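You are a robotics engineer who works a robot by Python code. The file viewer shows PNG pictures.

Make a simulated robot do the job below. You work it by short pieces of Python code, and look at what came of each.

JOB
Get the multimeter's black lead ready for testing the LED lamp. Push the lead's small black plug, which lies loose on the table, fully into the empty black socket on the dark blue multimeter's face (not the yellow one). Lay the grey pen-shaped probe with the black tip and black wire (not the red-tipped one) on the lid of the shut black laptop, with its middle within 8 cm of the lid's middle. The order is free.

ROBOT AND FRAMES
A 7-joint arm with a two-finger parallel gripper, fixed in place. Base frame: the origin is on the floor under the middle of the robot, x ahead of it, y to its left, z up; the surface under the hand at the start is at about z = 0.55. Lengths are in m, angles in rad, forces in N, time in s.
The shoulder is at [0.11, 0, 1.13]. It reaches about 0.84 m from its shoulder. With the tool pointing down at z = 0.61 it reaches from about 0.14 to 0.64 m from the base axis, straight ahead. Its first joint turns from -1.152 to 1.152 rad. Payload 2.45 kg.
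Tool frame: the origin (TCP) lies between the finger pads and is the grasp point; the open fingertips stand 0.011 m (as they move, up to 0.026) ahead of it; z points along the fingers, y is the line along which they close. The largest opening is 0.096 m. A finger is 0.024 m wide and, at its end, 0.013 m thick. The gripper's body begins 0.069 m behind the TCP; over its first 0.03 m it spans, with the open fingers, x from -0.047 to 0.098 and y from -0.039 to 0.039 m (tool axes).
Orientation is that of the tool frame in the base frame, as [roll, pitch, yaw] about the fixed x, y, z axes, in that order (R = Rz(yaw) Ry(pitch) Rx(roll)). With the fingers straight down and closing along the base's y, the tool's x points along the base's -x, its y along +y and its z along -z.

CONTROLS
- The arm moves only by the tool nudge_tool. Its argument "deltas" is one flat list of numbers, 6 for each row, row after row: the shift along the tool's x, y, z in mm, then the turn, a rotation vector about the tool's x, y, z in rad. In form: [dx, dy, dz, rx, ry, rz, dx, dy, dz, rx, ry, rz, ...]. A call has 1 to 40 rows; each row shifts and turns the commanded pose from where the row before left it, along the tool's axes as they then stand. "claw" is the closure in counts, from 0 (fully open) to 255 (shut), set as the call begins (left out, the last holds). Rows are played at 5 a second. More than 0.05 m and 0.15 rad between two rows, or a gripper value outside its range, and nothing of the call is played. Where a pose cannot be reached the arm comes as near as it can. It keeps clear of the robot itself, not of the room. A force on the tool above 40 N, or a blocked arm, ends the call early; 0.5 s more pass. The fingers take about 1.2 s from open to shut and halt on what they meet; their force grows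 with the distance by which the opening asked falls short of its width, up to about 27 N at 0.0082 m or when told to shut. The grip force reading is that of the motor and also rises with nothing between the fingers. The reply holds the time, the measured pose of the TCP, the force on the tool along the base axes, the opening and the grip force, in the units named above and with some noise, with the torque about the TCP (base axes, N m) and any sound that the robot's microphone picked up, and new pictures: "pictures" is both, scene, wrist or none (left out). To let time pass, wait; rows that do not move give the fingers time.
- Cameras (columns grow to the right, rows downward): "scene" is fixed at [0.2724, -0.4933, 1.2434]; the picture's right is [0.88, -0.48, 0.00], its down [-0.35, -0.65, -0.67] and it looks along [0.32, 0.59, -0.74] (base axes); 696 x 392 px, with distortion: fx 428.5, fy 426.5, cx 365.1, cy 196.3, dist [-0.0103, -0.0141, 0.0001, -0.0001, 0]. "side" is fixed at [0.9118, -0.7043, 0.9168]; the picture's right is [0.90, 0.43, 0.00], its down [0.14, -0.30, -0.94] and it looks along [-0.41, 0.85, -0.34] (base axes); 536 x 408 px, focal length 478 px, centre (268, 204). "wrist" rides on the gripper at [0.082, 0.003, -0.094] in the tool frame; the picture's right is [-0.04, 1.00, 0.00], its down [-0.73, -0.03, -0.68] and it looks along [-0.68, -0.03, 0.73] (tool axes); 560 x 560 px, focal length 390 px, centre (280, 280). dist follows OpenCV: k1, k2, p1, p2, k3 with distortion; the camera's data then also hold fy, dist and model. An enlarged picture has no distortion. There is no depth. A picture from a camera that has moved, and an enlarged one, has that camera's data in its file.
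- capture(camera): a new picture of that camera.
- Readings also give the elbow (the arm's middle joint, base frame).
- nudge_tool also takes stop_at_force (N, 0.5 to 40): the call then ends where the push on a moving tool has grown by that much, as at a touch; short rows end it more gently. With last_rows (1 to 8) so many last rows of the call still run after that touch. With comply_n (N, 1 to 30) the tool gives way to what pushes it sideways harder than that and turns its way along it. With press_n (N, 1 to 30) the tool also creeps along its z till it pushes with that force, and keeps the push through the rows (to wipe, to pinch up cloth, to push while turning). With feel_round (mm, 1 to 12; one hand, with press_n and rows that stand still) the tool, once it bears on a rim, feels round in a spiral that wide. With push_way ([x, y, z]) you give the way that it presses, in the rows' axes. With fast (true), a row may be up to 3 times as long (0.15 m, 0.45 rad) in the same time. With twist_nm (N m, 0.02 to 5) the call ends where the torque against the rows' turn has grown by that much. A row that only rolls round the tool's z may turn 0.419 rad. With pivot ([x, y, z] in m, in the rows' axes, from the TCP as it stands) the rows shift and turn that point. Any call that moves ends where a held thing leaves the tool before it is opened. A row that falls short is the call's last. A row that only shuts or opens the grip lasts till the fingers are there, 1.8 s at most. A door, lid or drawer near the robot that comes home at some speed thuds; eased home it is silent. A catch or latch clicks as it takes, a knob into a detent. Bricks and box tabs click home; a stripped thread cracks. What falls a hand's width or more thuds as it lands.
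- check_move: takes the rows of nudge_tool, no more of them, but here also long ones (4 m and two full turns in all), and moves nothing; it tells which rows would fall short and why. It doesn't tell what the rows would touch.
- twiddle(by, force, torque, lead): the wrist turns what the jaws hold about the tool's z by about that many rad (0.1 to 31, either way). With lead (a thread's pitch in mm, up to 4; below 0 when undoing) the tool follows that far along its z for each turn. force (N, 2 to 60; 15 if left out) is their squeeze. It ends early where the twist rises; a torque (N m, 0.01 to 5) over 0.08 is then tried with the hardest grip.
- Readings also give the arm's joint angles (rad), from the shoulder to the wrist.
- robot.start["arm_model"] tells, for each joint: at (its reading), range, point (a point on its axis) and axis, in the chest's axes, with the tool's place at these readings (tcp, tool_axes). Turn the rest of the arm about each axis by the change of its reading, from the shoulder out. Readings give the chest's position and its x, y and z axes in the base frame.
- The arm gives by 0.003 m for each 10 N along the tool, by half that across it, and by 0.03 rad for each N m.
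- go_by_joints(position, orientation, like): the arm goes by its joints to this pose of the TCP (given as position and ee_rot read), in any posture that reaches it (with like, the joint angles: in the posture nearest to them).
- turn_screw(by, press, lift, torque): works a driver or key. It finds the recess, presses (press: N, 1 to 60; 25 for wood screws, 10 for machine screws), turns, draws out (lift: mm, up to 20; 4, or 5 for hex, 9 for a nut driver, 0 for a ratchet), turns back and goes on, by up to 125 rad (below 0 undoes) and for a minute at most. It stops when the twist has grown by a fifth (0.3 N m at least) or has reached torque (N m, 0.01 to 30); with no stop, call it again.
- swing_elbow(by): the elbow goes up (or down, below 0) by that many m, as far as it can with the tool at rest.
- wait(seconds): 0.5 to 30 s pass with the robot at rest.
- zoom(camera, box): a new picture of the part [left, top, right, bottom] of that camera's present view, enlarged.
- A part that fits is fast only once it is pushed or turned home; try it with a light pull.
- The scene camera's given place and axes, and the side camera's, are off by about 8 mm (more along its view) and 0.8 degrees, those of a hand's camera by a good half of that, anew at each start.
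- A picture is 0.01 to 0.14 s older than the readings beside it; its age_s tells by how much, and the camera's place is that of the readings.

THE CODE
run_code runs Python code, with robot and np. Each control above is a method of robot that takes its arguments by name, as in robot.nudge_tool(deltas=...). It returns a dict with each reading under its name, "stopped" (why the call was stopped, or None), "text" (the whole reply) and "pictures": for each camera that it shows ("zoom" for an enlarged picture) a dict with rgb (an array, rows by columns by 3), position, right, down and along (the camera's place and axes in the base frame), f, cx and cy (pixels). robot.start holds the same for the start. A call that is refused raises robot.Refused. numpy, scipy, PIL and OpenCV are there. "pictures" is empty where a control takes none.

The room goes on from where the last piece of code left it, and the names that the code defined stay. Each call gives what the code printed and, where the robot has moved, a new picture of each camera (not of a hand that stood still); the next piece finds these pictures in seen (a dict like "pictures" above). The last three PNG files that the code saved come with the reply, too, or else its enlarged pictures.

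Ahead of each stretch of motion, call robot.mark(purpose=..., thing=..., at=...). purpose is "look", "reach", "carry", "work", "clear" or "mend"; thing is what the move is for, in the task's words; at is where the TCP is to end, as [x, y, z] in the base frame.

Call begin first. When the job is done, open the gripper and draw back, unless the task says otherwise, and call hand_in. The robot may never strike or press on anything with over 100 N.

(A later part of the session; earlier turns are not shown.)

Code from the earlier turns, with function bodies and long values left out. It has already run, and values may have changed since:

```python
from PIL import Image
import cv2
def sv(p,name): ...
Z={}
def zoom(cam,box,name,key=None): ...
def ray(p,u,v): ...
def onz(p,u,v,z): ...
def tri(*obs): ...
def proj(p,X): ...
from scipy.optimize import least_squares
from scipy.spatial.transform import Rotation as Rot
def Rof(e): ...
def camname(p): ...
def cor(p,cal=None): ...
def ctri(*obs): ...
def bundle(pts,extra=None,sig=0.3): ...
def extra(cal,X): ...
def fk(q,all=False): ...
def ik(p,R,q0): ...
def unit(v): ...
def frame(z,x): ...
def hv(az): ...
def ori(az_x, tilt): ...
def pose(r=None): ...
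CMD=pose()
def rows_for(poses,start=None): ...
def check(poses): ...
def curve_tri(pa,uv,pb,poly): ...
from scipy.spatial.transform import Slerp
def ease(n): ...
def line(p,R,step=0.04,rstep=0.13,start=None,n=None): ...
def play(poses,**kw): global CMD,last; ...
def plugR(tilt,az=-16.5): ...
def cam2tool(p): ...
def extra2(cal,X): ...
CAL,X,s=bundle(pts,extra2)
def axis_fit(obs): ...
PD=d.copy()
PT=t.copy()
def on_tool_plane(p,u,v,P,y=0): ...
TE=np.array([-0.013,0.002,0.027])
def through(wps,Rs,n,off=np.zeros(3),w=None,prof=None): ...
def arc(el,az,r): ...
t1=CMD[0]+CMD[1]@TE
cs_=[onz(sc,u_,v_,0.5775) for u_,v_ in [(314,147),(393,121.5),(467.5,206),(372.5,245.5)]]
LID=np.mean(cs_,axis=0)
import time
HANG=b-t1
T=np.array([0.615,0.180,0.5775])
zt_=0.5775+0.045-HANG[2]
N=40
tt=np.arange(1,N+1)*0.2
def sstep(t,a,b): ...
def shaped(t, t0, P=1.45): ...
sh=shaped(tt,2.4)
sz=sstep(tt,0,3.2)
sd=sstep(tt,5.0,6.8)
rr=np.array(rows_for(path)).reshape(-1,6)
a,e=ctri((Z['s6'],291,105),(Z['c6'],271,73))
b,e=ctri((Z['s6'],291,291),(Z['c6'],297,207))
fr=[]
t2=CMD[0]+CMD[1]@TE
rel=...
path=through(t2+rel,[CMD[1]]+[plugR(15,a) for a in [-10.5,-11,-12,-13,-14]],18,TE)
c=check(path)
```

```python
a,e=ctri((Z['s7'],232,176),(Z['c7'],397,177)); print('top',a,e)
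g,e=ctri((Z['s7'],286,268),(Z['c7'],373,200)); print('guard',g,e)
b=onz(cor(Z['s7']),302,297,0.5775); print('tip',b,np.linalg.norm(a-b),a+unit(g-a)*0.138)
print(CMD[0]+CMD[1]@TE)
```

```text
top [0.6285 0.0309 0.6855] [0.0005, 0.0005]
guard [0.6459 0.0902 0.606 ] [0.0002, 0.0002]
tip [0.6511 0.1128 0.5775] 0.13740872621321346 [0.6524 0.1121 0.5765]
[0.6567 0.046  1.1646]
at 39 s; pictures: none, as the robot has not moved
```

```python
t3=CMD[0]+CMD[1]@TE
Ri=ori(220,-25)
COM=X['com'].copy(); PIN=np.array([0.0145,0.0,0.038])
ph=COM+np.array([0,0,0.03])-Ri@PIN; print(ph,ph+Ri@TE)
sl=Slerp([0,1],Rot.from_matrix([CMD[1],Ri]))
wps=[t3,[0.652,0.005,1.140],[0.650,-0.028,1.098],[0.655,-0.046,1.045],[0.685,-0.062,0.965],[0.715,-0.085,0.875],[0.705,-0.115,0.80]]
Rs=[sl(u).as_matrix() for u in [0,0.03,0.08,0.14,0.25,0.4,0.52]]
path=through(wps,Rs,26,TE)
c=check(path+[(ph,Ri)]); print(c)
if c.startswith('every'):
    robot.mark(purpose='carry',thing='grey probe with the black tip, onto the laptop lid',at=[float(v) for v in path[-1][0]])
    r=play(path)
    zoom('side',[190,130,420,305],'z1.png','s8')
    zoom('scene',[270,110,520,290],'z2.png','c8')
```

```text
[ 0.5322 -0.1717  0.6515] [ 0.5487 -0.1553  0.6325]
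every row is in reach
stopped None t 44.7 pos [ 0.6938 -0.1302  0.8225] err [ 0.0009 -0.0001 -0.0005] [-0.0009  0.004   0.0017] F [0.8, 0.7, 0.3] gap 0.0102 27.1 q [0.557, 1.3, 0.552, 1.094, -0.522, 0.651, -1.052]
at 45 s; pictures: scene, wrist, side, z1.png, z2.png
```

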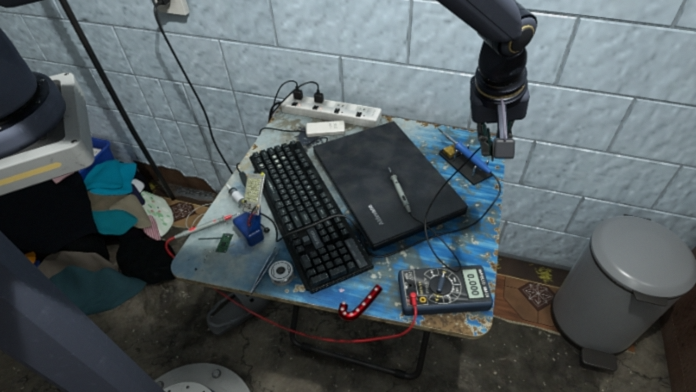

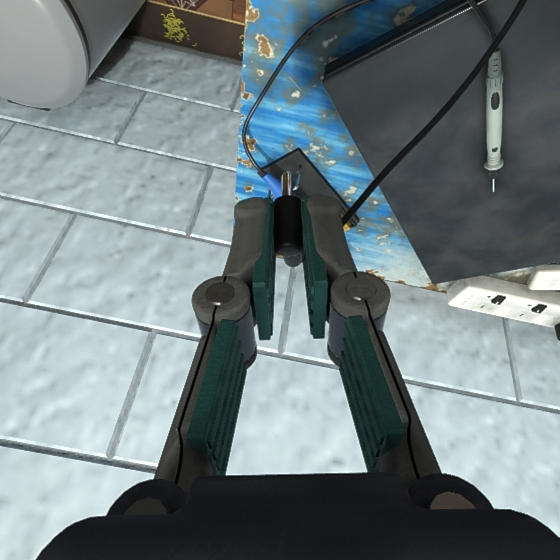

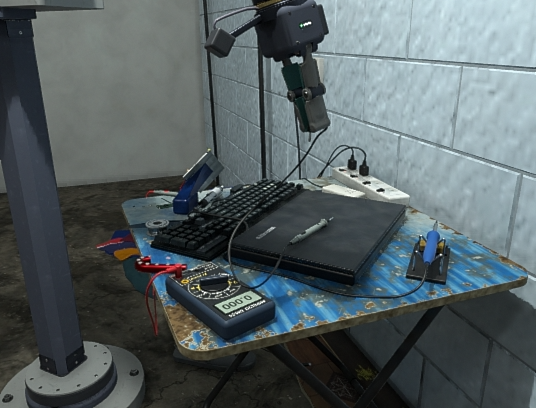

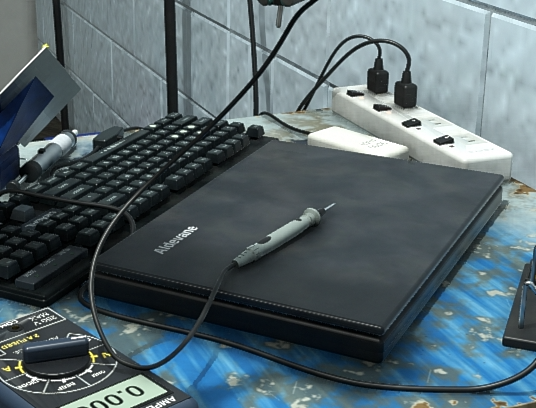

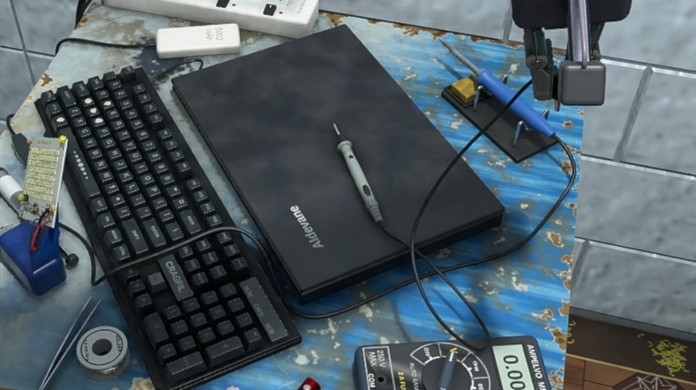

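```python
a,e=ctri((Z['s8'],235,263),(Z['c8'],379,221),(seen['wrist'],495,51)); print('rear',a,e)
b,e=ctri((Z['s8'],335,203),(Z['c8'],334,123),(seen['wrist'],493,192)); print('tip',b,e)
print('mid',(a+b)/2,np.linalg.norm(((a+b)/2-LID)[:2]))
pl=[(233,263),(222,277),(213,297),(197,325),(175,352),(152,366),(130,364),(108,345),(95,315),(91,280),(98,248),(120,212),(165,168),(215,122),(258,75),(290,27),(315,0)]
for uv in [(392,237),(415,250),(440,274),(465,303),(485,328),(488,343),(478,349),(455,335),(428,303),(414,262),(415,225),(435,188),(470,145),(505,108),(530,82)]:
    print(uv,curve_tri(Z['c8'],uv,Z['s8'],pl))
P8=pose()
zoom('side',[265,85,355,153],'z1.png','s8p')
zoom('wrist',[238,160,338,280],'z2.png','w8p')
zoom('scene',[440,110,556,175],'z3.png','c8p')
```

```text
rear [ 0.625  -0.0251  0.5837] [0.0007, 0.0005, 0.0011]
tip [0.6548 0.1091 0.5874] [0.001, 0.0006, 0.0015]
mid [0.6399 0.042  0.5856] 0.057219400230494974
(392, 237) [array([ 0.6249, -0.048 ,  0.5834]), array([ 0.587 , -0.096 ,  0.6561])]
(415, 250) [array([ 0.6325, -0.0742,  0.5879]), array([ 0.5938, -0.1192,  0.66  ])]
(440, 274) [array([ 0.6379, -0.1066,  0.5855]), array([ 0.5981, -0.1485,  0.6587])]
(465, 303) [array([ 0.6402, -0.1417,  0.5824]), array([ 0.6023, -0.1779,  0.6522])]
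(485, 328) [array([ 0.6391, -0.1719,  0.5834]), array([ 0.6089, -0.1981,  0.639 ])]
(488, 343) [array([ 0.6307, -0.1866,  0.5861]), array([ 0.6136, -0.201 ,  0.6181])]
(478, 349) []
(455, 335) [array([ 0.62  , -0.158 ,  0.5683]), array([ 0.5985, -0.1786,  0.611 ])]
(428, 303) [array([ 0.623 , -0.1139,  0.5601]), array([ 0.5862, -0.1537,  0.6335])]
(414, 262) [array([ 0.6291, -0.0792,  0.5778]), array([ 0.5891, -0.1257,  0.6543])]
(415, 225) [array([ 0.6025, -0.1045,  0.6714])]
(435, 188) [array([ 0.6252, -0.0956,  0.6957])]
(470, 145) [array([ 0.6555, -0.0942,  0.7292])]
(505, 108) [array([ 0.6802, -0.0987,  0.7616])]
(530, 82) [array([ 0.6968, -0.102 ,  0.7837])]
at 45 s; pictures: z1.png, z2.png, z3.png
```

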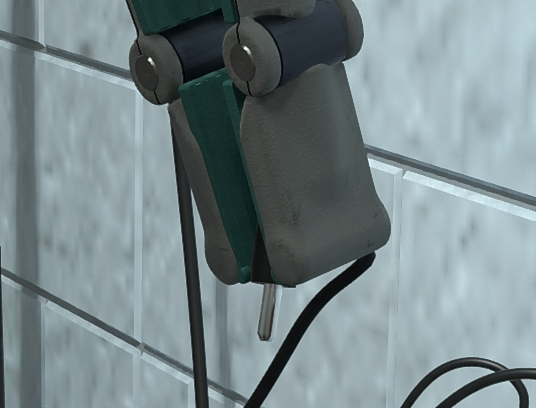

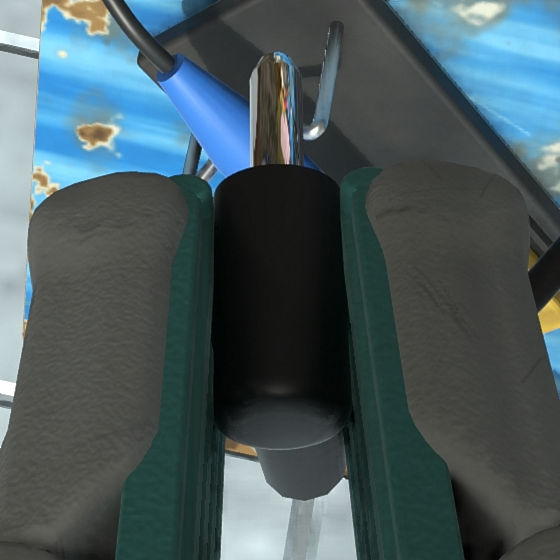

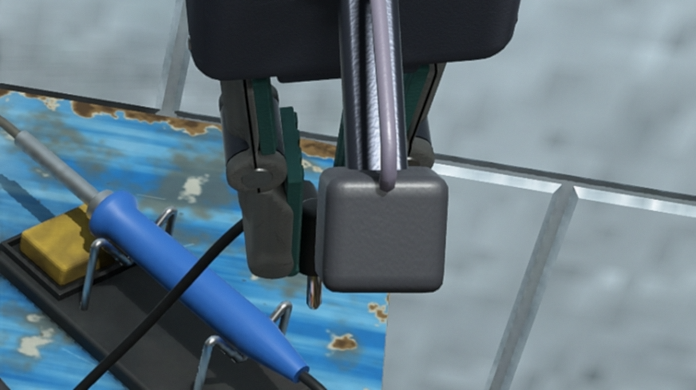

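```python
from scipy.optimize import minimize
for n,obs in [('tip',[(Z['s8p'],264.5,340),(Z['w8p'],276,54),(Z['c8p'],314,307)]),('base',[(Z['s8p'],273,284),(Z['w8p'],278,195)])]:
    x_,e=ctri(*obs); print(n,P8[1].T@(x_-P8[0]),e,on_tool_plane(obs[0][0],obs[0][1],obs[0][2],P8,0),on_tool_plane(obs[0][0],obs[0][1],obs[0][2],P8,0.001))
print('corner',on_tool_plane(Z['s8p'],246,281,P8,0.0051))
def resample(P,n):
    P=np.array(P,float); s=np.r_[0,np.cumsum(np.linalg.norm(np.diff(P,axis=0),axis=1))]
    return np.array([np.interp(np.linspace(0,s[-1],n),s,P[:,i]) for i in range(3)]).T,s[-1]
NS=20
rest,L=resample([[0.706,-0.153,0.560],[0.685,-0.1496,0.5532],[0.647,-0.146,0.552],[0.515,-0.126,0.552],[0.41,-0.129,0.552],[0.397,-0.133,0.545],[0.397,-0.136,0.50],[0.396,-0.133,0.437],[0.391,-0.130,0.40],[0.391,-0.129,0.384]],NS+1)
obsw,L2=resample([[0.705,-0.115,0.80],[0.6968,-0.102,0.7837],[0.6802,-0.0987,0.7616],[0.6555,-0.0942,0.7292],[0.6252,-0.0956,0.6957],[0.6025,-0.1045,0.6714],[0.5891,-0.1257,0.6543],[0.5862,-0.1537,0.6335],[0.5985,-0.1786,0.611],[0.618,-0.19,0.594],[0.6307,-0.1866,0.5861],[0.6391,-0.1719,0.5834],[0.6402,-0.1417,0.5824],[0.6379,-0.1066,0.5855],[0.6325,-0.0742,0.586],[0.6249,-0.048,0.5834],[0.625,-0.0251,0.5837]],NS+1)
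print(L,L2)
seg=np.diff(rest,axis=0); pax=unit([0.128,-0.103,-0.986])
pd_t=unit([0.44,0,0.90]); Fp0=frame(PD,PT); Fpt=frame(pd_t,[-1,0.1,0])
def rod(w,p,R):
    # w: batch,(NS+1),3
    B=len(w); Rj=Rot.from_rotvec(w.reshape(-1,3)).as_matrix().reshape(B,NS+1,3,3)
    A=np.tile(R@Fpt@Fp0.T,(B,1,1)); x=np.tile(p+R@TE,(B,1)); out=[x]
    for i in range(NS):
        A=A@Rj[:,i]; x=x+A@seg[i]; out.append(x)
    return np.stack(out,1),A@Rj[:,NS]
mu_=unit([0.907,-0.423,0]); mv_=np.array([0.423,0.907,0])
def sg(d): return 1/(1+np.exp(np.clip(-d/0.004,-40,40)))
def height(P):
    x,y=P[...,0],P[...,1]; u=(P-COM)@mu_; v=(P-COM)@mv_
    return 0.5515+0.031*sg(u+0.02)*sg(0.145-u)*sg(v+0.048)*sg(0.04-v)+0.029*sg(y+0.065)*sg(x-0.36)*sg(0.745-x)
def solve(w0,p,R,g=1.0,Rend=None,kr=0.0):
    pe=np.array([0.625,-0.0251,0.5837]); ae=unit([0.03,0.134,0.004])
    def En(W):
        P,A=rod(W.reshape(len(W),-1,3),p,R)
        e=0.5*(W**2).sum(1)+g*P[...,2].sum(1)+2e4*((P[:,-1]-pe)**2).sum(1)+10*((A@pax-ae)**2).sum(1)+2e3*(np.maximum(0,height(P)-P[...,2])**2).sum(1)
        if Rend is not None: e+=kr*((A-Rend)**2).sum((1,2))
        return e
    def f(w):
        n=len(w); e=En(np.vstack([w,w+1e-6*np.eye(n),w-1e-6*np.eye(n)])); return e[0],(e[1:n+1]-e[n+1:])/2e-6
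    s=minimize(f,w0,jac=True,method='BFGS',options=dict(maxiter=300,gtol=1e-3))
    P,A=rod(s.x.reshape(1,-1,3),p,R); return s.x,P[0],A[0],0.5*(s.x**2).sum()
t_=time.time()
w0=least_squares(lambda w: np.r_[(rod(w.reshape(1,-1,3),*P8)[0][0]-obsw).ravel()/0.003,w/0.3],np.zeros(3*(NS+1))).x
print(np.linalg.norm(w0.reshape(-1,3),axis=1),time.time()-t_)
SOL={}
for g in [0.05,0.3,1.0]:
    w,P,A,e=solve(w0,*P8,g=g); SOL[g]=(w,A); print(g,e,np.linalg.norm(P-obsw,axis=1).round(3),time.time()-t_)
```

```text
tip [0.0142 0.001  0.0382] [0.0001, 0.0008, 0.0007] [0.015  0.     0.0378] [0.0143 0.001  0.0381]
base [0.0087 0.0002 0.0274] [0.0003, 0.0003] [0.0091 0.     0.0275] [0.0085 0.001  0.0278]
corner [0.0121 0.0051 0.0258]
0.4760363610094879 0.4814008076674651
[0.593  0.3086 0.1242 0.0815 0.1026 0.1075 0.2009 0.3347 0.2    0.2278
 0.3329 0.3325 0.2424 0.0555 0.1707 0.1518 0.0688 0.0802 0.0464 0.1443
 0.    ] 0.10353779792785645
0.05 0.14552246501710858 [0.001 0.014 0.028 0.04  0.051 0.057 0.06  0.06  0.056 0.055 0.058 0.068
 0.08  0.09  0.082 0.066 0.05  0.035 0.021 0.006 0.   ] 0.2918717861175537
0.3 0.15852735629462505 [0.001 0.013 0.024 0.034 0.042 0.047 0.049 0.048 0.046 0.047 0.052 0.063
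 0.077 0.086 0.079 0.062 0.047 0.033 0.019 0.005 0.   ] 0.43080854415893555
1.0 0.43168798986574636 [0.001 0.011 0.017 0.021 0.025 0.028 0.032 0.038 0.039 0.044 0.051 0.054
 0.056 0.056 0.047 0.038 0.029 0.02  0.011 0.005 0.   ] 0.5618908405303955
at 45 s; pictures: none, as the robot has not moved
```

```python
def solve(w0,p,R,g=1.0,wr=0,Rend=None,kr=0.0):
    pe=np.array([0.625,-0.0251,0.5837]); ae=unit([0.03,0.134,0.004])
    def En(W):
        P,A=rod(W.reshape(len(W),-1,3),p,R)
        e=0.5*((W-wr)**2).sum(1)+g*P[...,2].sum(1)+2e4*((P[:,-1]-pe)**2).sum(1)+10*((A@pax-ae)**2).sum(1)+2e3*(np.maximum(0,height(P)-P[...,2])**2).sum(1)
        if Rend is not None: e+=kr*((A-Rend)**2).sum((1,2))
        return e
    def f(w):
        n=len(w); e=En(np.vstack([w,w+1e-6*np.eye(n),w-1e-6*np.eye(n)])); return e[0],(e[1:n+1]-e[n+1:])/2e-6
    s=minimize(f,w0,jac=True,method='BFGS',options=dict(maxiter=400,gtol=1e-3))
    P,A=rod(s.x.reshape(1,-1,3),p,R); return s.x,P[0],A[0],0.5*((s.x-wr)**2).sum()
PIN=np.array([0.0145,0.0006,0.038])
def draw(curves,name):
    im=np.full((700,1200,3),255,np.uint8)
    f=lambda P: np.c_[(P[:,0]-0.38)*1600,(0.12-P[:,1])*1600].astype(np.int32)
    f2=lambda P: np.c_[700+(P[:,1]+0.3)*1600,(0.85-P[:,2])*1600].astype(np.int32)
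    mm=np.array([COM+mu_*u+mv_*v for u,v in [(-0.02,-0.048),(0.145,-0.048),(0.145,0.04),(-0.02,0.04)]])
    cv2.polylines(im,[f(mm),f(np.array(cs_))],True,(0,0,0),1)
    cv2.polylines(im,[f(np.array([X[k] for k in ['c1','c2','c3','c4','c5','c8']]))],False,(255,0,0),16)
    cv2.circle(im,tuple(int(v) for v in f(COM[None])[0]),8,(0,0,0),-1)
    for P,c in curves:
        cv2.polylines(im,[f(P),f2(P)],False,c,2)
    cv2.line(im,(700,int((0.85-0.581)*1600)),(1200,int((0.85-0.581)*1600)),(0,0,0),1)
    Image.fromarray(im).save(name)
cols=[(255,0,0),(0,160,0),(0,0,255),(200,150,0),(200,0,200),(0,180,180)]
for j,psi in enumerate([40,85]):
    Ri=ori(psi+180,-27); pe_=COM-np.array([0,0,0.012])-Ri@PIN
    pth=line(pe_+[0,0,0.04],Ri,n=10)+[(pe_,Ri)]
    cur=[]
    for (al,g,kr),c in zip([(1,0.0,0),(1,0.1,1),(0.6,0.3,0),(0.6,0.3,1),(0,0.5,1),(0.3,0.5,1)],cols):
        A0=rod(w0.reshape(1,-1,3),*P8)[1][0]
        w,P,A,e=solve(w0,*P8,g=g,wr=al*w0,Rend=A0,kr=kr); e0=np.linalg.norm(P-obsw,axis=1).mean()
        for p,R in pth: w,P,A,e=solve(w,p,R,g=g,wr=al*w0,Rend=A0,kr=kr)
        print(psi,al,g,kr,round(e0,3),round(e,3)); cur.append((P,c))
    draw(cur,f'z{j+1}.png')
```

```text
40 1 0.0 0 0.018 0.767
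40 1 0.1 1 0.007 0.894
40 0.6 0.3 0 0.019 0.785
40 0.6 0.3 1 0.019 0.916
40 0 0.5 1 0.036 1.099
40 0.3 0.5 1 0.022 1.046
85 1 0.0 0 0.018 0.716
85 1 0.1 1 0.007 0.825
85 0.6 0.3 0 0.019 0.71
85 0.6 0.3 1 0.019 0.772
85 0 0.5 1 0.036 1.218
85 0.3 0.5 1 0.022 0.818
at 45 s; pictures: z1.png, z2.png
```

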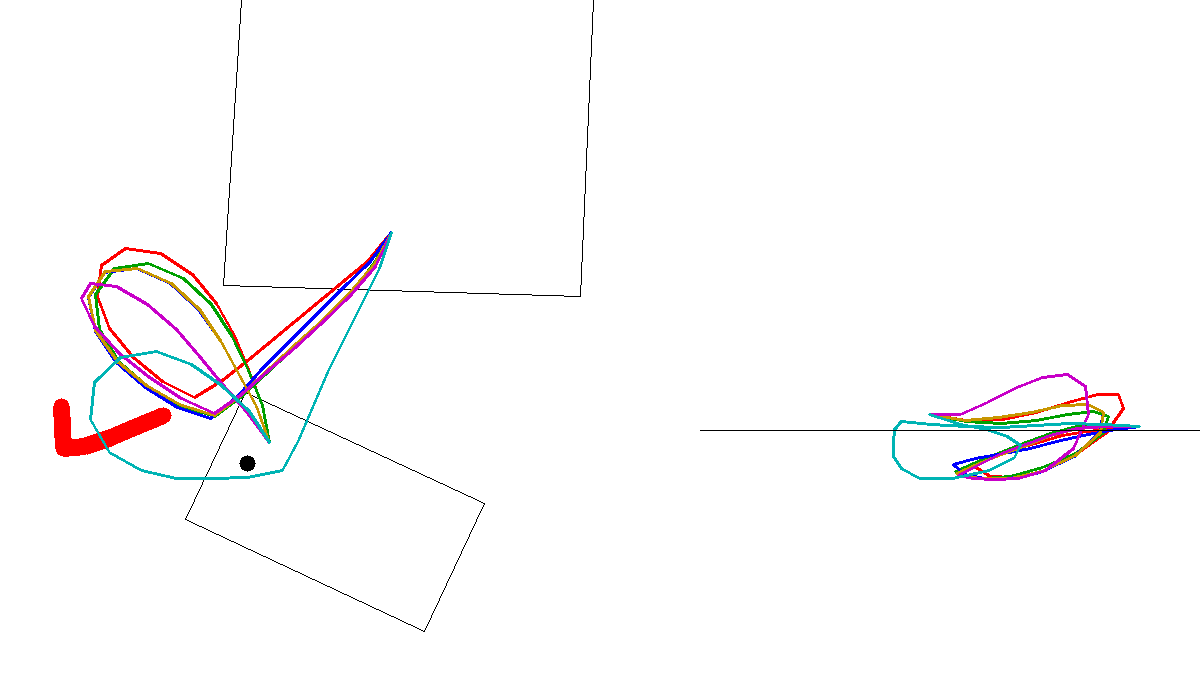

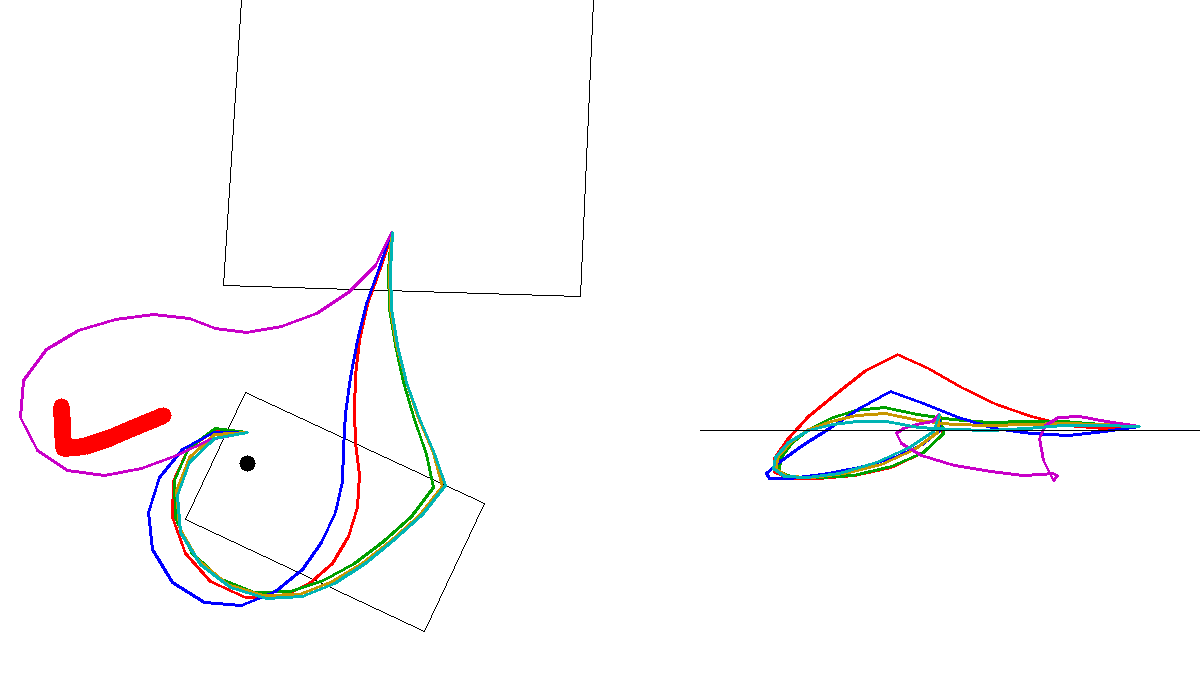

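```python
RED,e=ctri((Z['wr_sock'],97,264),(Z['si_sock'],107,121),(Z['sc_sock'],199,210)); print('red top',RED,e,RED-COM)
h1,e=ctri((Z['si_sock'],245,203),(Z['sc_sock'],353,183)); h2,e=ctri((Z['si_sock'],402,183),(Z['sc_sock'],380,80)); print(h1,h2)
def segd(P,a,b):
    e=(b-a)[:2]; q=P[...,:2]-a[:2]; s=np.clip(q@e/(e@e),0,1); return np.linalg.norm(q-s[...,None]*e,axis=-1)
def solve(w0,p,R,g=1.0,wr=0,Rend=None,kr=0.0,Pp=None,mu=0.6):
    pe=np.array([0.625,-0.0251,0.5837]); ae=unit([0.03,0.134,0.004])
    if Pp is not None: Nf=4e3*np.maximum(0,height(Pp)-Pp[:,2])
    def En(W):
        P,A=rod(W.reshape(len(W),-1,3),p,R)
        e=0.5*((W-wr)**2).sum(1)+g*P[...,2].sum(1)+2e4*((P[:,-1]-pe)**2).sum(1)+10*((A@pax-ae)**2).sum(1)+2e3*(np.maximum(0,height(P)-P[...,2])**2).sum(1)
        if Rend is not None: e+=kr*((A-Rend)**2).sum((1,2))
        if Pp is not None: e+=mu*(Nf*np.sqrt(((P-Pp)[...,:2]**2).sum(-1)+1e-7)).sum(1)
        return e
    def f(w):
        n=len(w); e=En(np.vstack([w,w+1e-6*np.eye(n),w-1e-6*np.eye(n)])); return e[0],(e[1:n+1]-e[n+1:])/2e-6
    s=minimize(f,w0,jac=True,method='BFGS',options=dict(maxiter=200,gtol=2e-3))
    P,A=rod(s.x.reshape(1,-1,3),p,R); return s.x,P[0],A[0],0.5*((s.x-wr)**2).sum()
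A0=rod(w0.reshape(1,-1,3),*P8)[1][0]
def simulate(pth,hyps=[(1,0.1,1),(0.6,0.3,0.05),(0.3,0.6,1)]):
    cur=[]
    for (al,g,kr),c in zip(hyps,cols):
        w,P,A,e=solve(w0,*P8,g=g,wr=al*w0,Rend=A0,kr=kr)
        for p,R in pth: w,P,A,e=solve(w,p,R,g=g,wr=al*w0,Rend=A0,kr=kr,Pp=P)
        cur.append((P,c))
    draw(cur,'/tmp/tmp.bmp'); return np.array(Image.open('/tmp/tmp.bmp').resize((600,350)))
t_=time.time(); rowsI=[]
for psi in [35,65,95]:
    Ri=ori(psi+180,-27); pe_=COM-np.array([0,0,0.012])-Ri@PIN; sl=Slerp([0,1],Rot.from_matrix([CMD[1],Ri])); ims=[]
    for via in [[0.61,-0.15,0.73],[0.63,-0.23,0.70]]:
        pth=through([CMD[0],via,pe_+[0,0,0.04]],[CMD[1],sl(0.5).as_matrix(),Ri],10,prof=np.arange(1,11)/10)+[(pe_+[0,0,0.02],Ri),(pe_,Ri)]
        ims.append(simulate(pth))
    rowsI.append(np.hstack(ims)); print(time.time()-t_)
Image.fromarray(np.vstack(rowsI)).save('z1.png')
```

```text
red top [ 0.5213 -0.1964  0.5992] [0.0002, 0.0004, 0.0003] [-0.0131 -0.0265  0.0183]
[ 0.5677 -0.2078  0.5933] [ 0.5952 -0.1828  0.5927]
8.532176733016968
16.90123462677002
25.972875595092773
at 45 s; pictures: z1.png
```

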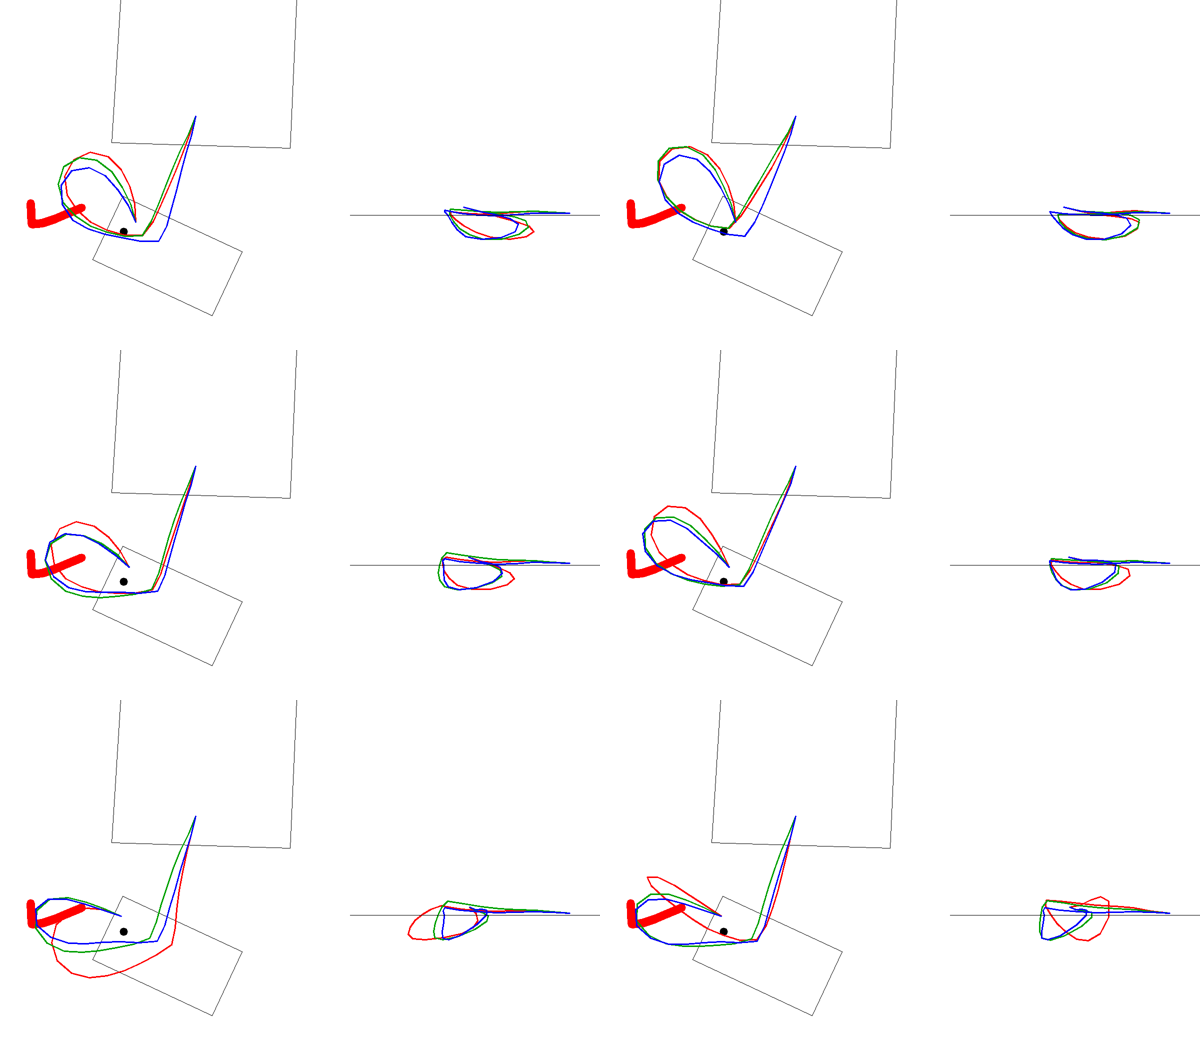

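```python
t_=time.time(); rowsI=[]
for psi in [0,-25,-45]:
    Ri=ori(psi+180,-27); pe_=COM-np.array([0,0,0.012])-Ri@PIN; sl=Slerp([0,1],Rot.from_matrix([CMD[1],Ri])); ims=[]
    for via,u in [([0.61,-0.15,0.73],0.7),([0.65,-0.13,0.69],0.9)]:
        pth=through([CMD[0],via,pe_+[0,0,0.04]],[CMD[1],sl(u).as_matrix(),Ri],14,prof=np.arange(1,15)/14)+[(pe_+[0,0,0.02],Ri),(pe_,Ri)]
        ims.append(simulate(pth))
    rowsI.append(np.hstack(ims)); print(time.time()-t_)
Image.fromarray(np.vstack(rowsI)).save('z1.png')
```

```text
6.958739280700684
14.148038387298584
22.18608069419861
at 45 s; pictures: z1.png
```

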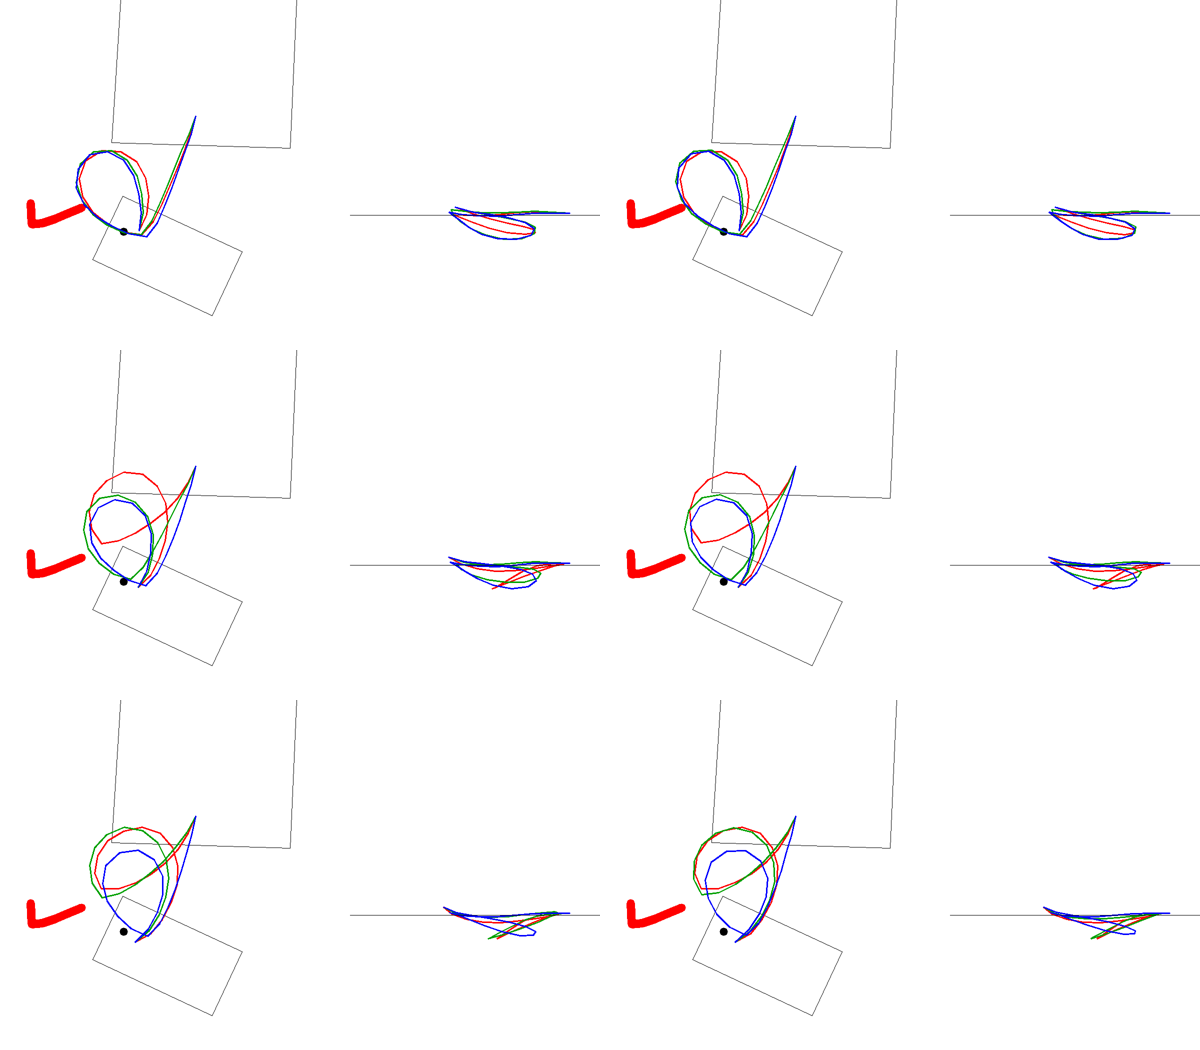

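```python
t_=time.time(); ims=[]
psi=-35; Ri=ori(psi+180,-27); pe_=COM-np.array([0,0,0.012])-Ri@PIN
hy=[(1,0.1,1),(0.6,0.3,0.05),(0.3,0.6,1),(0.8,0.2,0.0)]
cands=[
 ([[0.61,-0.15,0.73]],[ori(170,-24)]),
 ([[0.66,-0.17,0.76],[0.62,-0.20,0.68]],[ori(175,-24),ori(140,-27)]),
 ([[0.64,-0.11,0.78],[0.58,-0.10,0.70]],[ori(175,-24),ori(145,-27)]),
 ([[0.62,-0.15,0.82],[0.55,-0.17,0.76]],[ori(175,-24),ori(145,-27)]),
 ([[0.67,-0.10,0.75],[0.62,-0.10,0.67]],[ori(175,-24),ori(145,-27)]),
 ([[0.63,-0.20,0.80],[0.55,-0.23,0.72]],[ori(175,-24),ori(145,-27)]),
]
for via,Rv in cands:
    pth=through([CMD[0],*via,pe_+[0,0,0.04]],[CMD[1],*Rv,Ri],16,prof=np.arange(1,17)/16)+[(pe_+[0,0,0.02],Ri),(pe_,Ri)]
    ims.append(simulate(pth,hy))
print(time.time()-t_)
Image.fromarray(np.vstack([np.hstack(ims[i:i+2]) for i in (0,2,4)])).save('z1.png')
```

```text
37.73182559013367
at 45 s; pictures: z1.png
```

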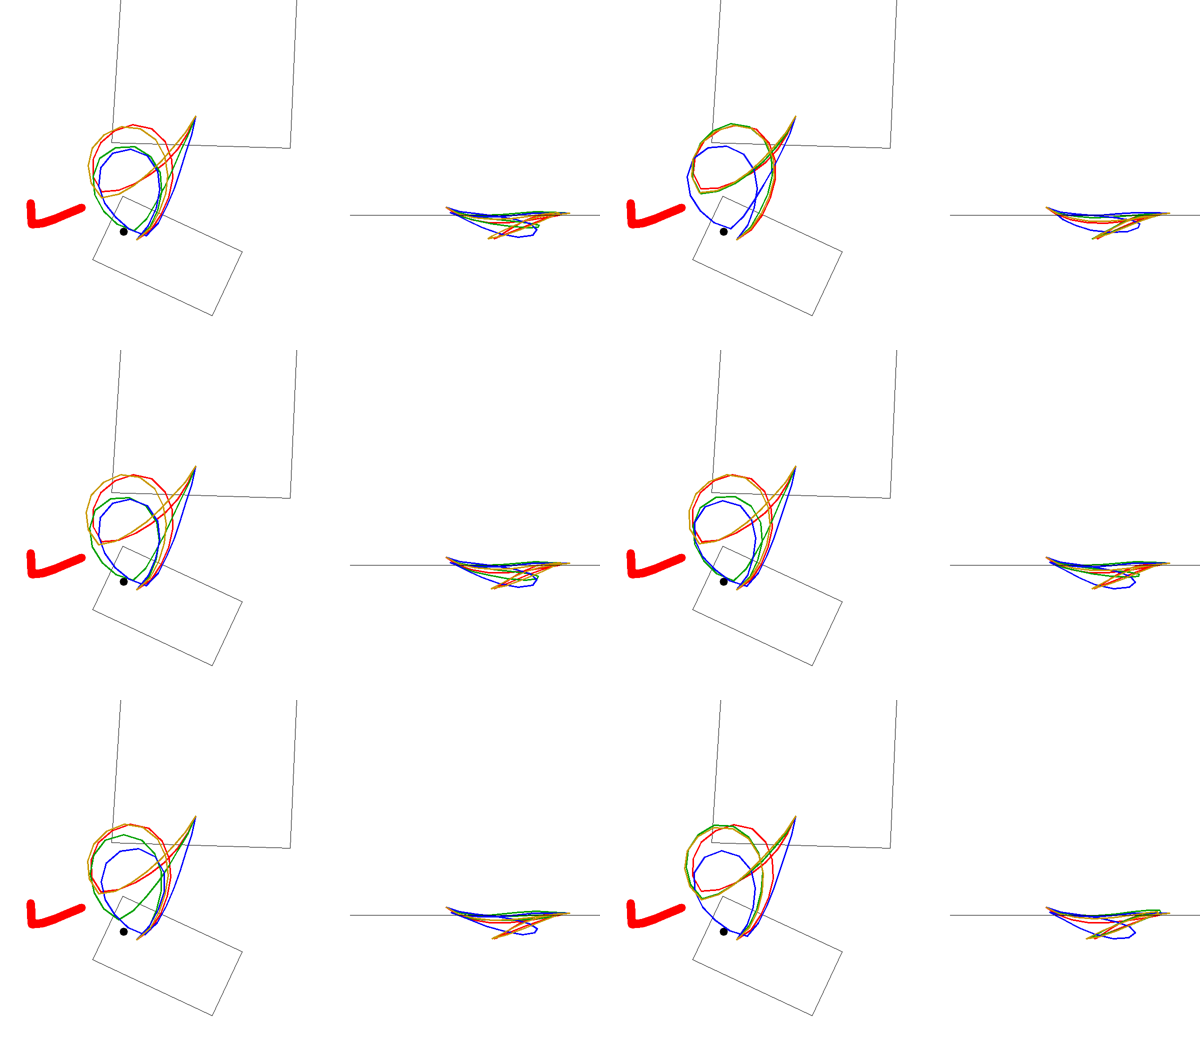

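```python
path=through([CMD[0],[0.66,-0.165,0.765],[0.615,-0.19,0.69]],[CMD[1],ori(182,-24),Ri],18)
c=check(path+[(pe_,Ri)]); print(c); rr=np.array(rows_for(path)).reshape(-1,6); print(np.linalg.norm(rr[:,3:],axis=1).max())
if c.startswith('every'):
    robot.mark(purpose='carry',thing='small black plug, to the black socket',at=[float(v) for v in pe_])
    r=play(path)
    zoom('side',[140,170,380,350],'z1.png','s9')
    zoom('scene',[290,140,540,330],'z2.png','c9')
```

```text
every row is in reach
0.15358530361657294
Traceback (most recent call last):
  File "code33", line 6, in <module>
    r=play(path)
  File "code12", line 12, in play
    r=robot.nudge_tool(deltas=rows_for(poses),**kw); last=r
Refused: row 6 steps farther than a row can; nothing moved
at 45 s; pictures: scene, wrist, side
```

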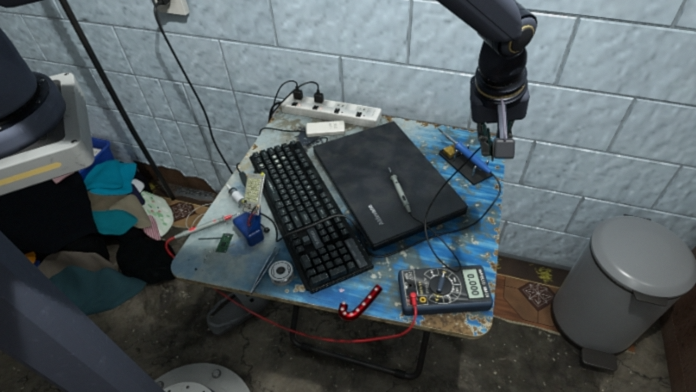

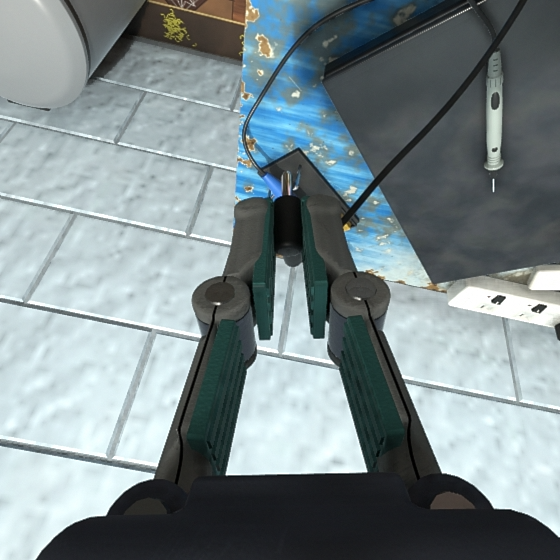

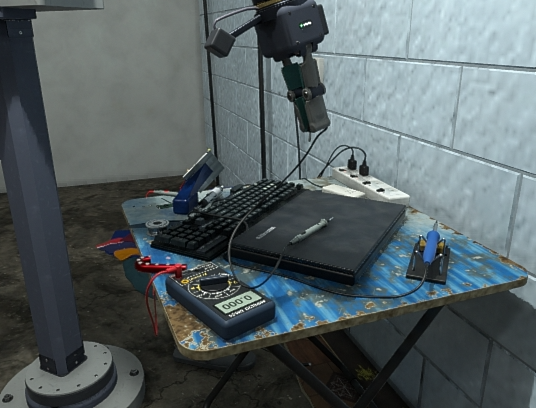

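```python
path=through([CMD[0],[0.66,-0.165,0.765],[0.615,-0.19,0.69]],[CMD[1],ori(182,-24),Ri],21)
r=play(path)
zoom('side',[140,170,380,350],'z1.png','s9')
zoom('scene',[290,140,540,330],'z2.png','c9')
zoom('side',[215,190,305,258],'z3.png','s9p')
P9=pose()
```

```text
stopped None t 49.2 pos [ 0.616  -0.1911  0.6901] err [ 0.001  -0.0011  0.0001] [-0.0026 -0.0028  0.004 ] F [0.2, 0.2, -0.2] gap 0.0102 26.7 q [0.192, 1.415, -0.162, 1.407, 0.253, -0.12, 0.168]
at 49 s; pictures: scene, wrist, side, z1.png, z2.png, z3.png
```

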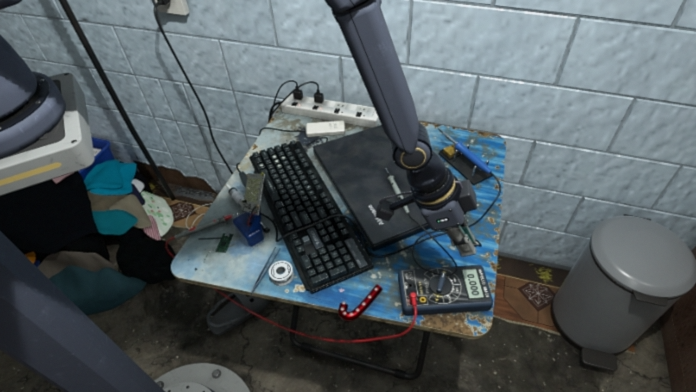

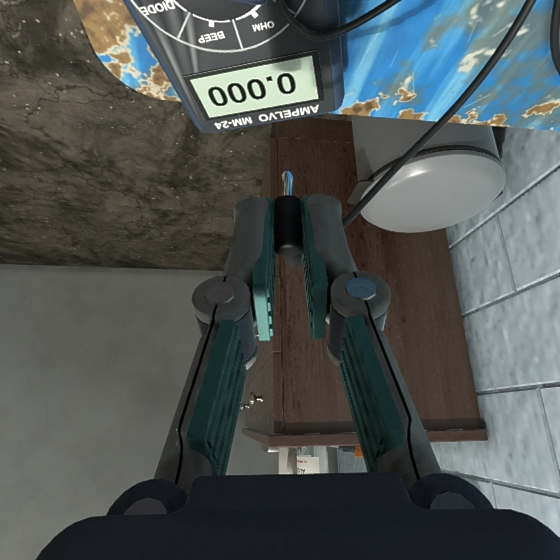

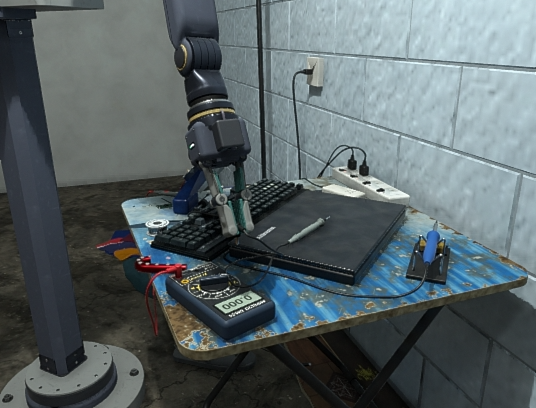

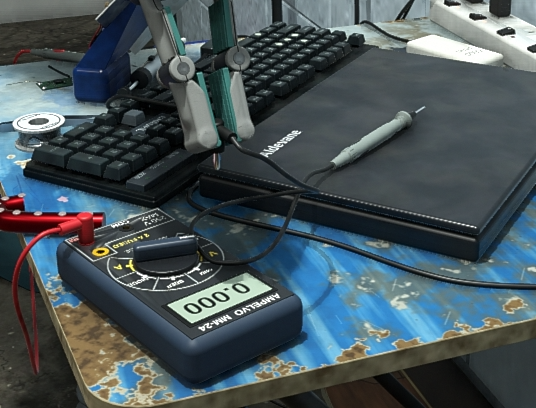

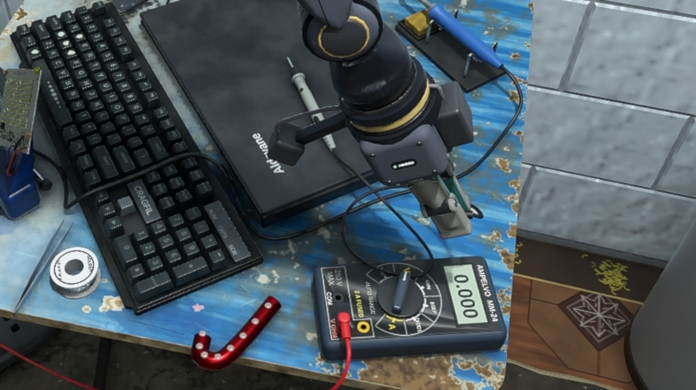

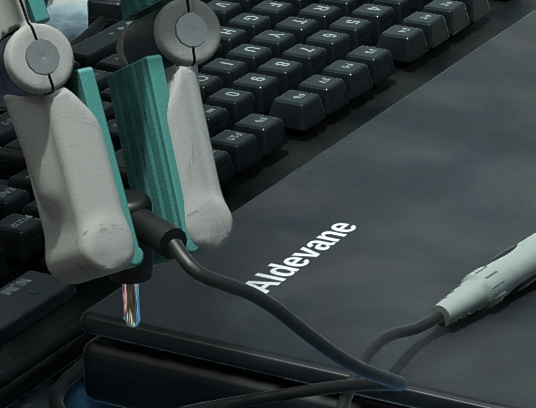

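```python
ph=COM+np.array([0,0,0.012])-Ri@PIN
path=through([CMD[0],ph+[0.03,-0.009,0.03],ph],[Ri]*3,10)
c=check(path); print(c)
r=play(path)
P10=pose()
zoom('wrist',[205,80,365,240],'z1.png','w10')
zoom('side',[160,228,250,296],'z2.png','s10')
zoom('scene',[360,245,476,310],'z3.png','c10')
```

```text
every row is in reach
stopped None t 51.5 pos [ 0.529  -0.1695  0.6306] err [-0.0015 -0.0016 -0.0028] [-0.0026 -0.0028  0.004 ] F [-0.2, -0.8, -0.6] gap 0.0102 27.2 q [0.218, 1.517, -0.113, 1.609, 0.168, -0.429, 0.239]
at 52 s; pictures: scene, wrist, side, z1.png, z2.png, z3.png
```

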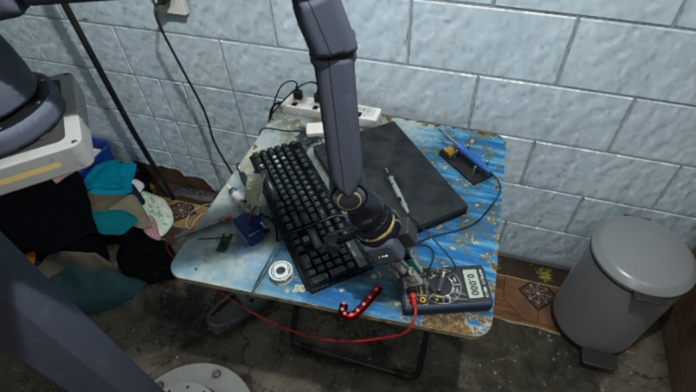

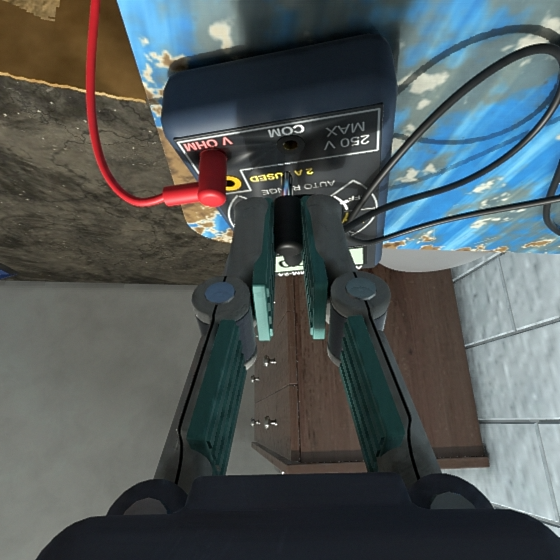

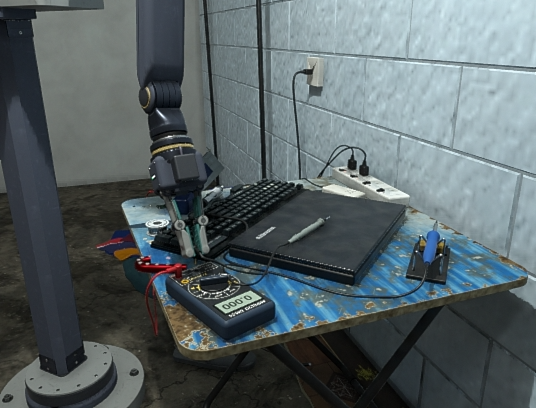

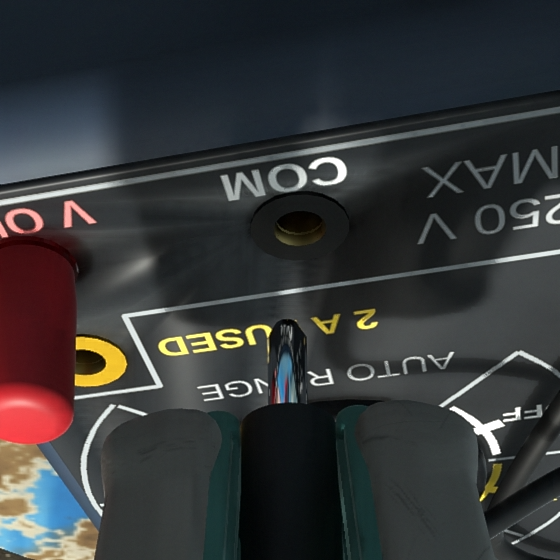

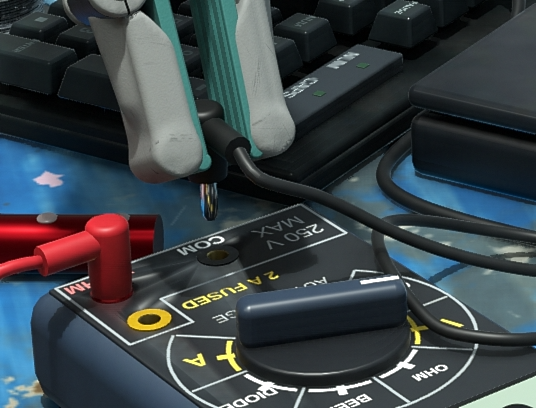

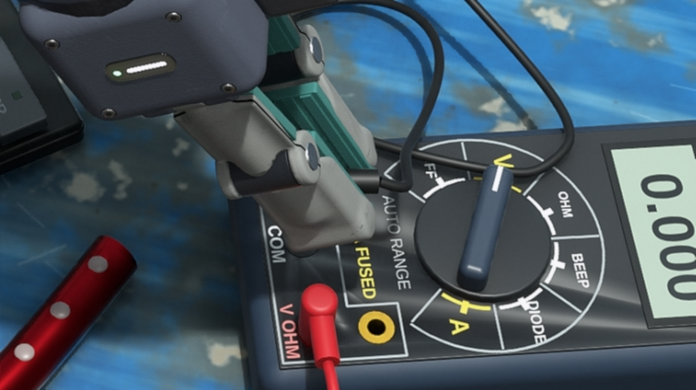

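```python
zoom('wrist',[243,115,337,209],'z1.png','w10')
zoom('side',[160,228,250,296],'z2.png','s10')
def crop(key,box,sc,name):
    im=Image.fromarray(Z[key]['rgb'].astype(np.uint8)).crop(box); im=im.resize((im.width*sc,im.height*sc),Image.BICUBIC)
    a=(np.asarray(im)/255.)**0.65*255; Image.fromarray(a.astype(np.uint8)).save(name)
crop('s10',(150,150,280,280),5,'z2.png')
print(cam2tool(Z['w10'])[0],CMD[0])
```

```text
[ 0.5299 -0.1671  0.6321] [ 0.5305 -0.1679  0.6334]
at 52 s; pictures: z1.png, z2.png
```

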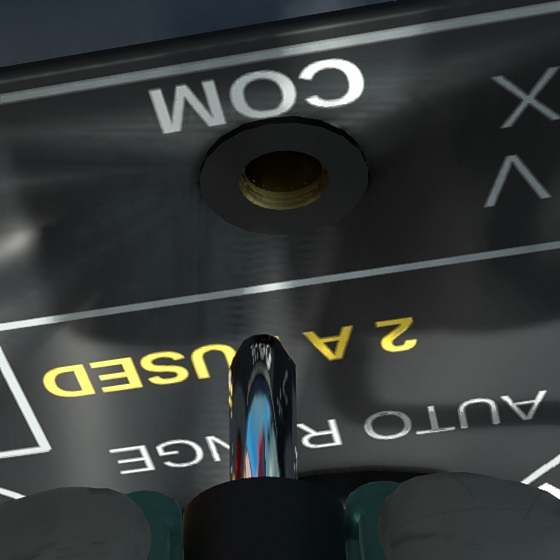

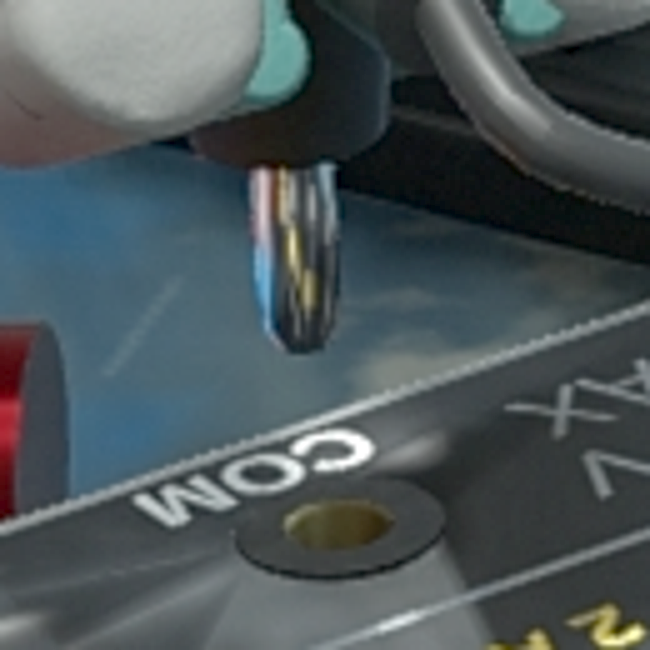

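```python
so,e1=ctri((Z['w10'],284,179),(Z['s10'],217.8,255.2))
tp,e2=ctri((Z['w10'],261,347),(Z['s10'],210,218.8))
ba,e3=ctri((Z['w10'],264,523),(Z['s10'],208,175.2))
print(so,e1,tp,e2,ba,e3); print('offset',so-tp,'pin',tp-ba, unit(tp-ba))
Pc=cam2tool(Z['w10']); print(Pc[1].T@(tp-Pc[0]),Pc[1].T@(ba-Pc[0]))
print(np.array([cam2tool(robot.capture(camera='wrist')['pictures']['wrist'])[0] for i in range(4)]))
```

```text
[ 0.5339 -0.1686  0.5804] [0.0003, 0.0003] [ 0.534  -0.1708  0.5915] [0.0004, 0.0004] [ 0.5342 -0.171   0.6036] [0.0003, 0.0003]
offset [-0.      0.0022 -0.0112] pin [-0.0002  0.0002 -0.012 ] [-0.0198  0.0162 -0.9997]
[ 0.0137 -0.0007  0.0386] [ 0.0079 -0.0007  0.028 ]
[[ 0.5299 -0.1671  0.6321]
 [ 0.5299 -0.1671  0.6321]
 [ 0.5299 -0.1671  0.6321]
 [ 0.5299 -0.1671  0.6321]]
at 52 s; pictures: none, as the robot has not moved
```

```python
r=play(line(CMD[0]+[0,0.0022,-0.008],Ri,n=3))
time.sleep(0.4)
zoom('wrist',[243,115,337,209],'z1.png','w11')
zoom('side',[160,228,250,296],'z2.png','s11')
crop('s11',(150,150,280,280),5,'z2.png')
print(cam2tool(Z['w11'])[0]-Pc[0])
```

```text
stopped None t 52.6 pos [ 0.5301 -0.1667  0.6245] err [-0.0004 -0.001  -0.0009] [-0.0026 -0.0028  0.004 ] F [-0.2, 0.1, -0.4] gap 0.0102 27.0 q [0.211, 1.541, -0.113, 1.587, 0.178, -0.429, 0.239]
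[ 0.0005  0.0016 -0.0076]
at 53 s; pictures: scene, wrist, side, z1.png, z2.png
```

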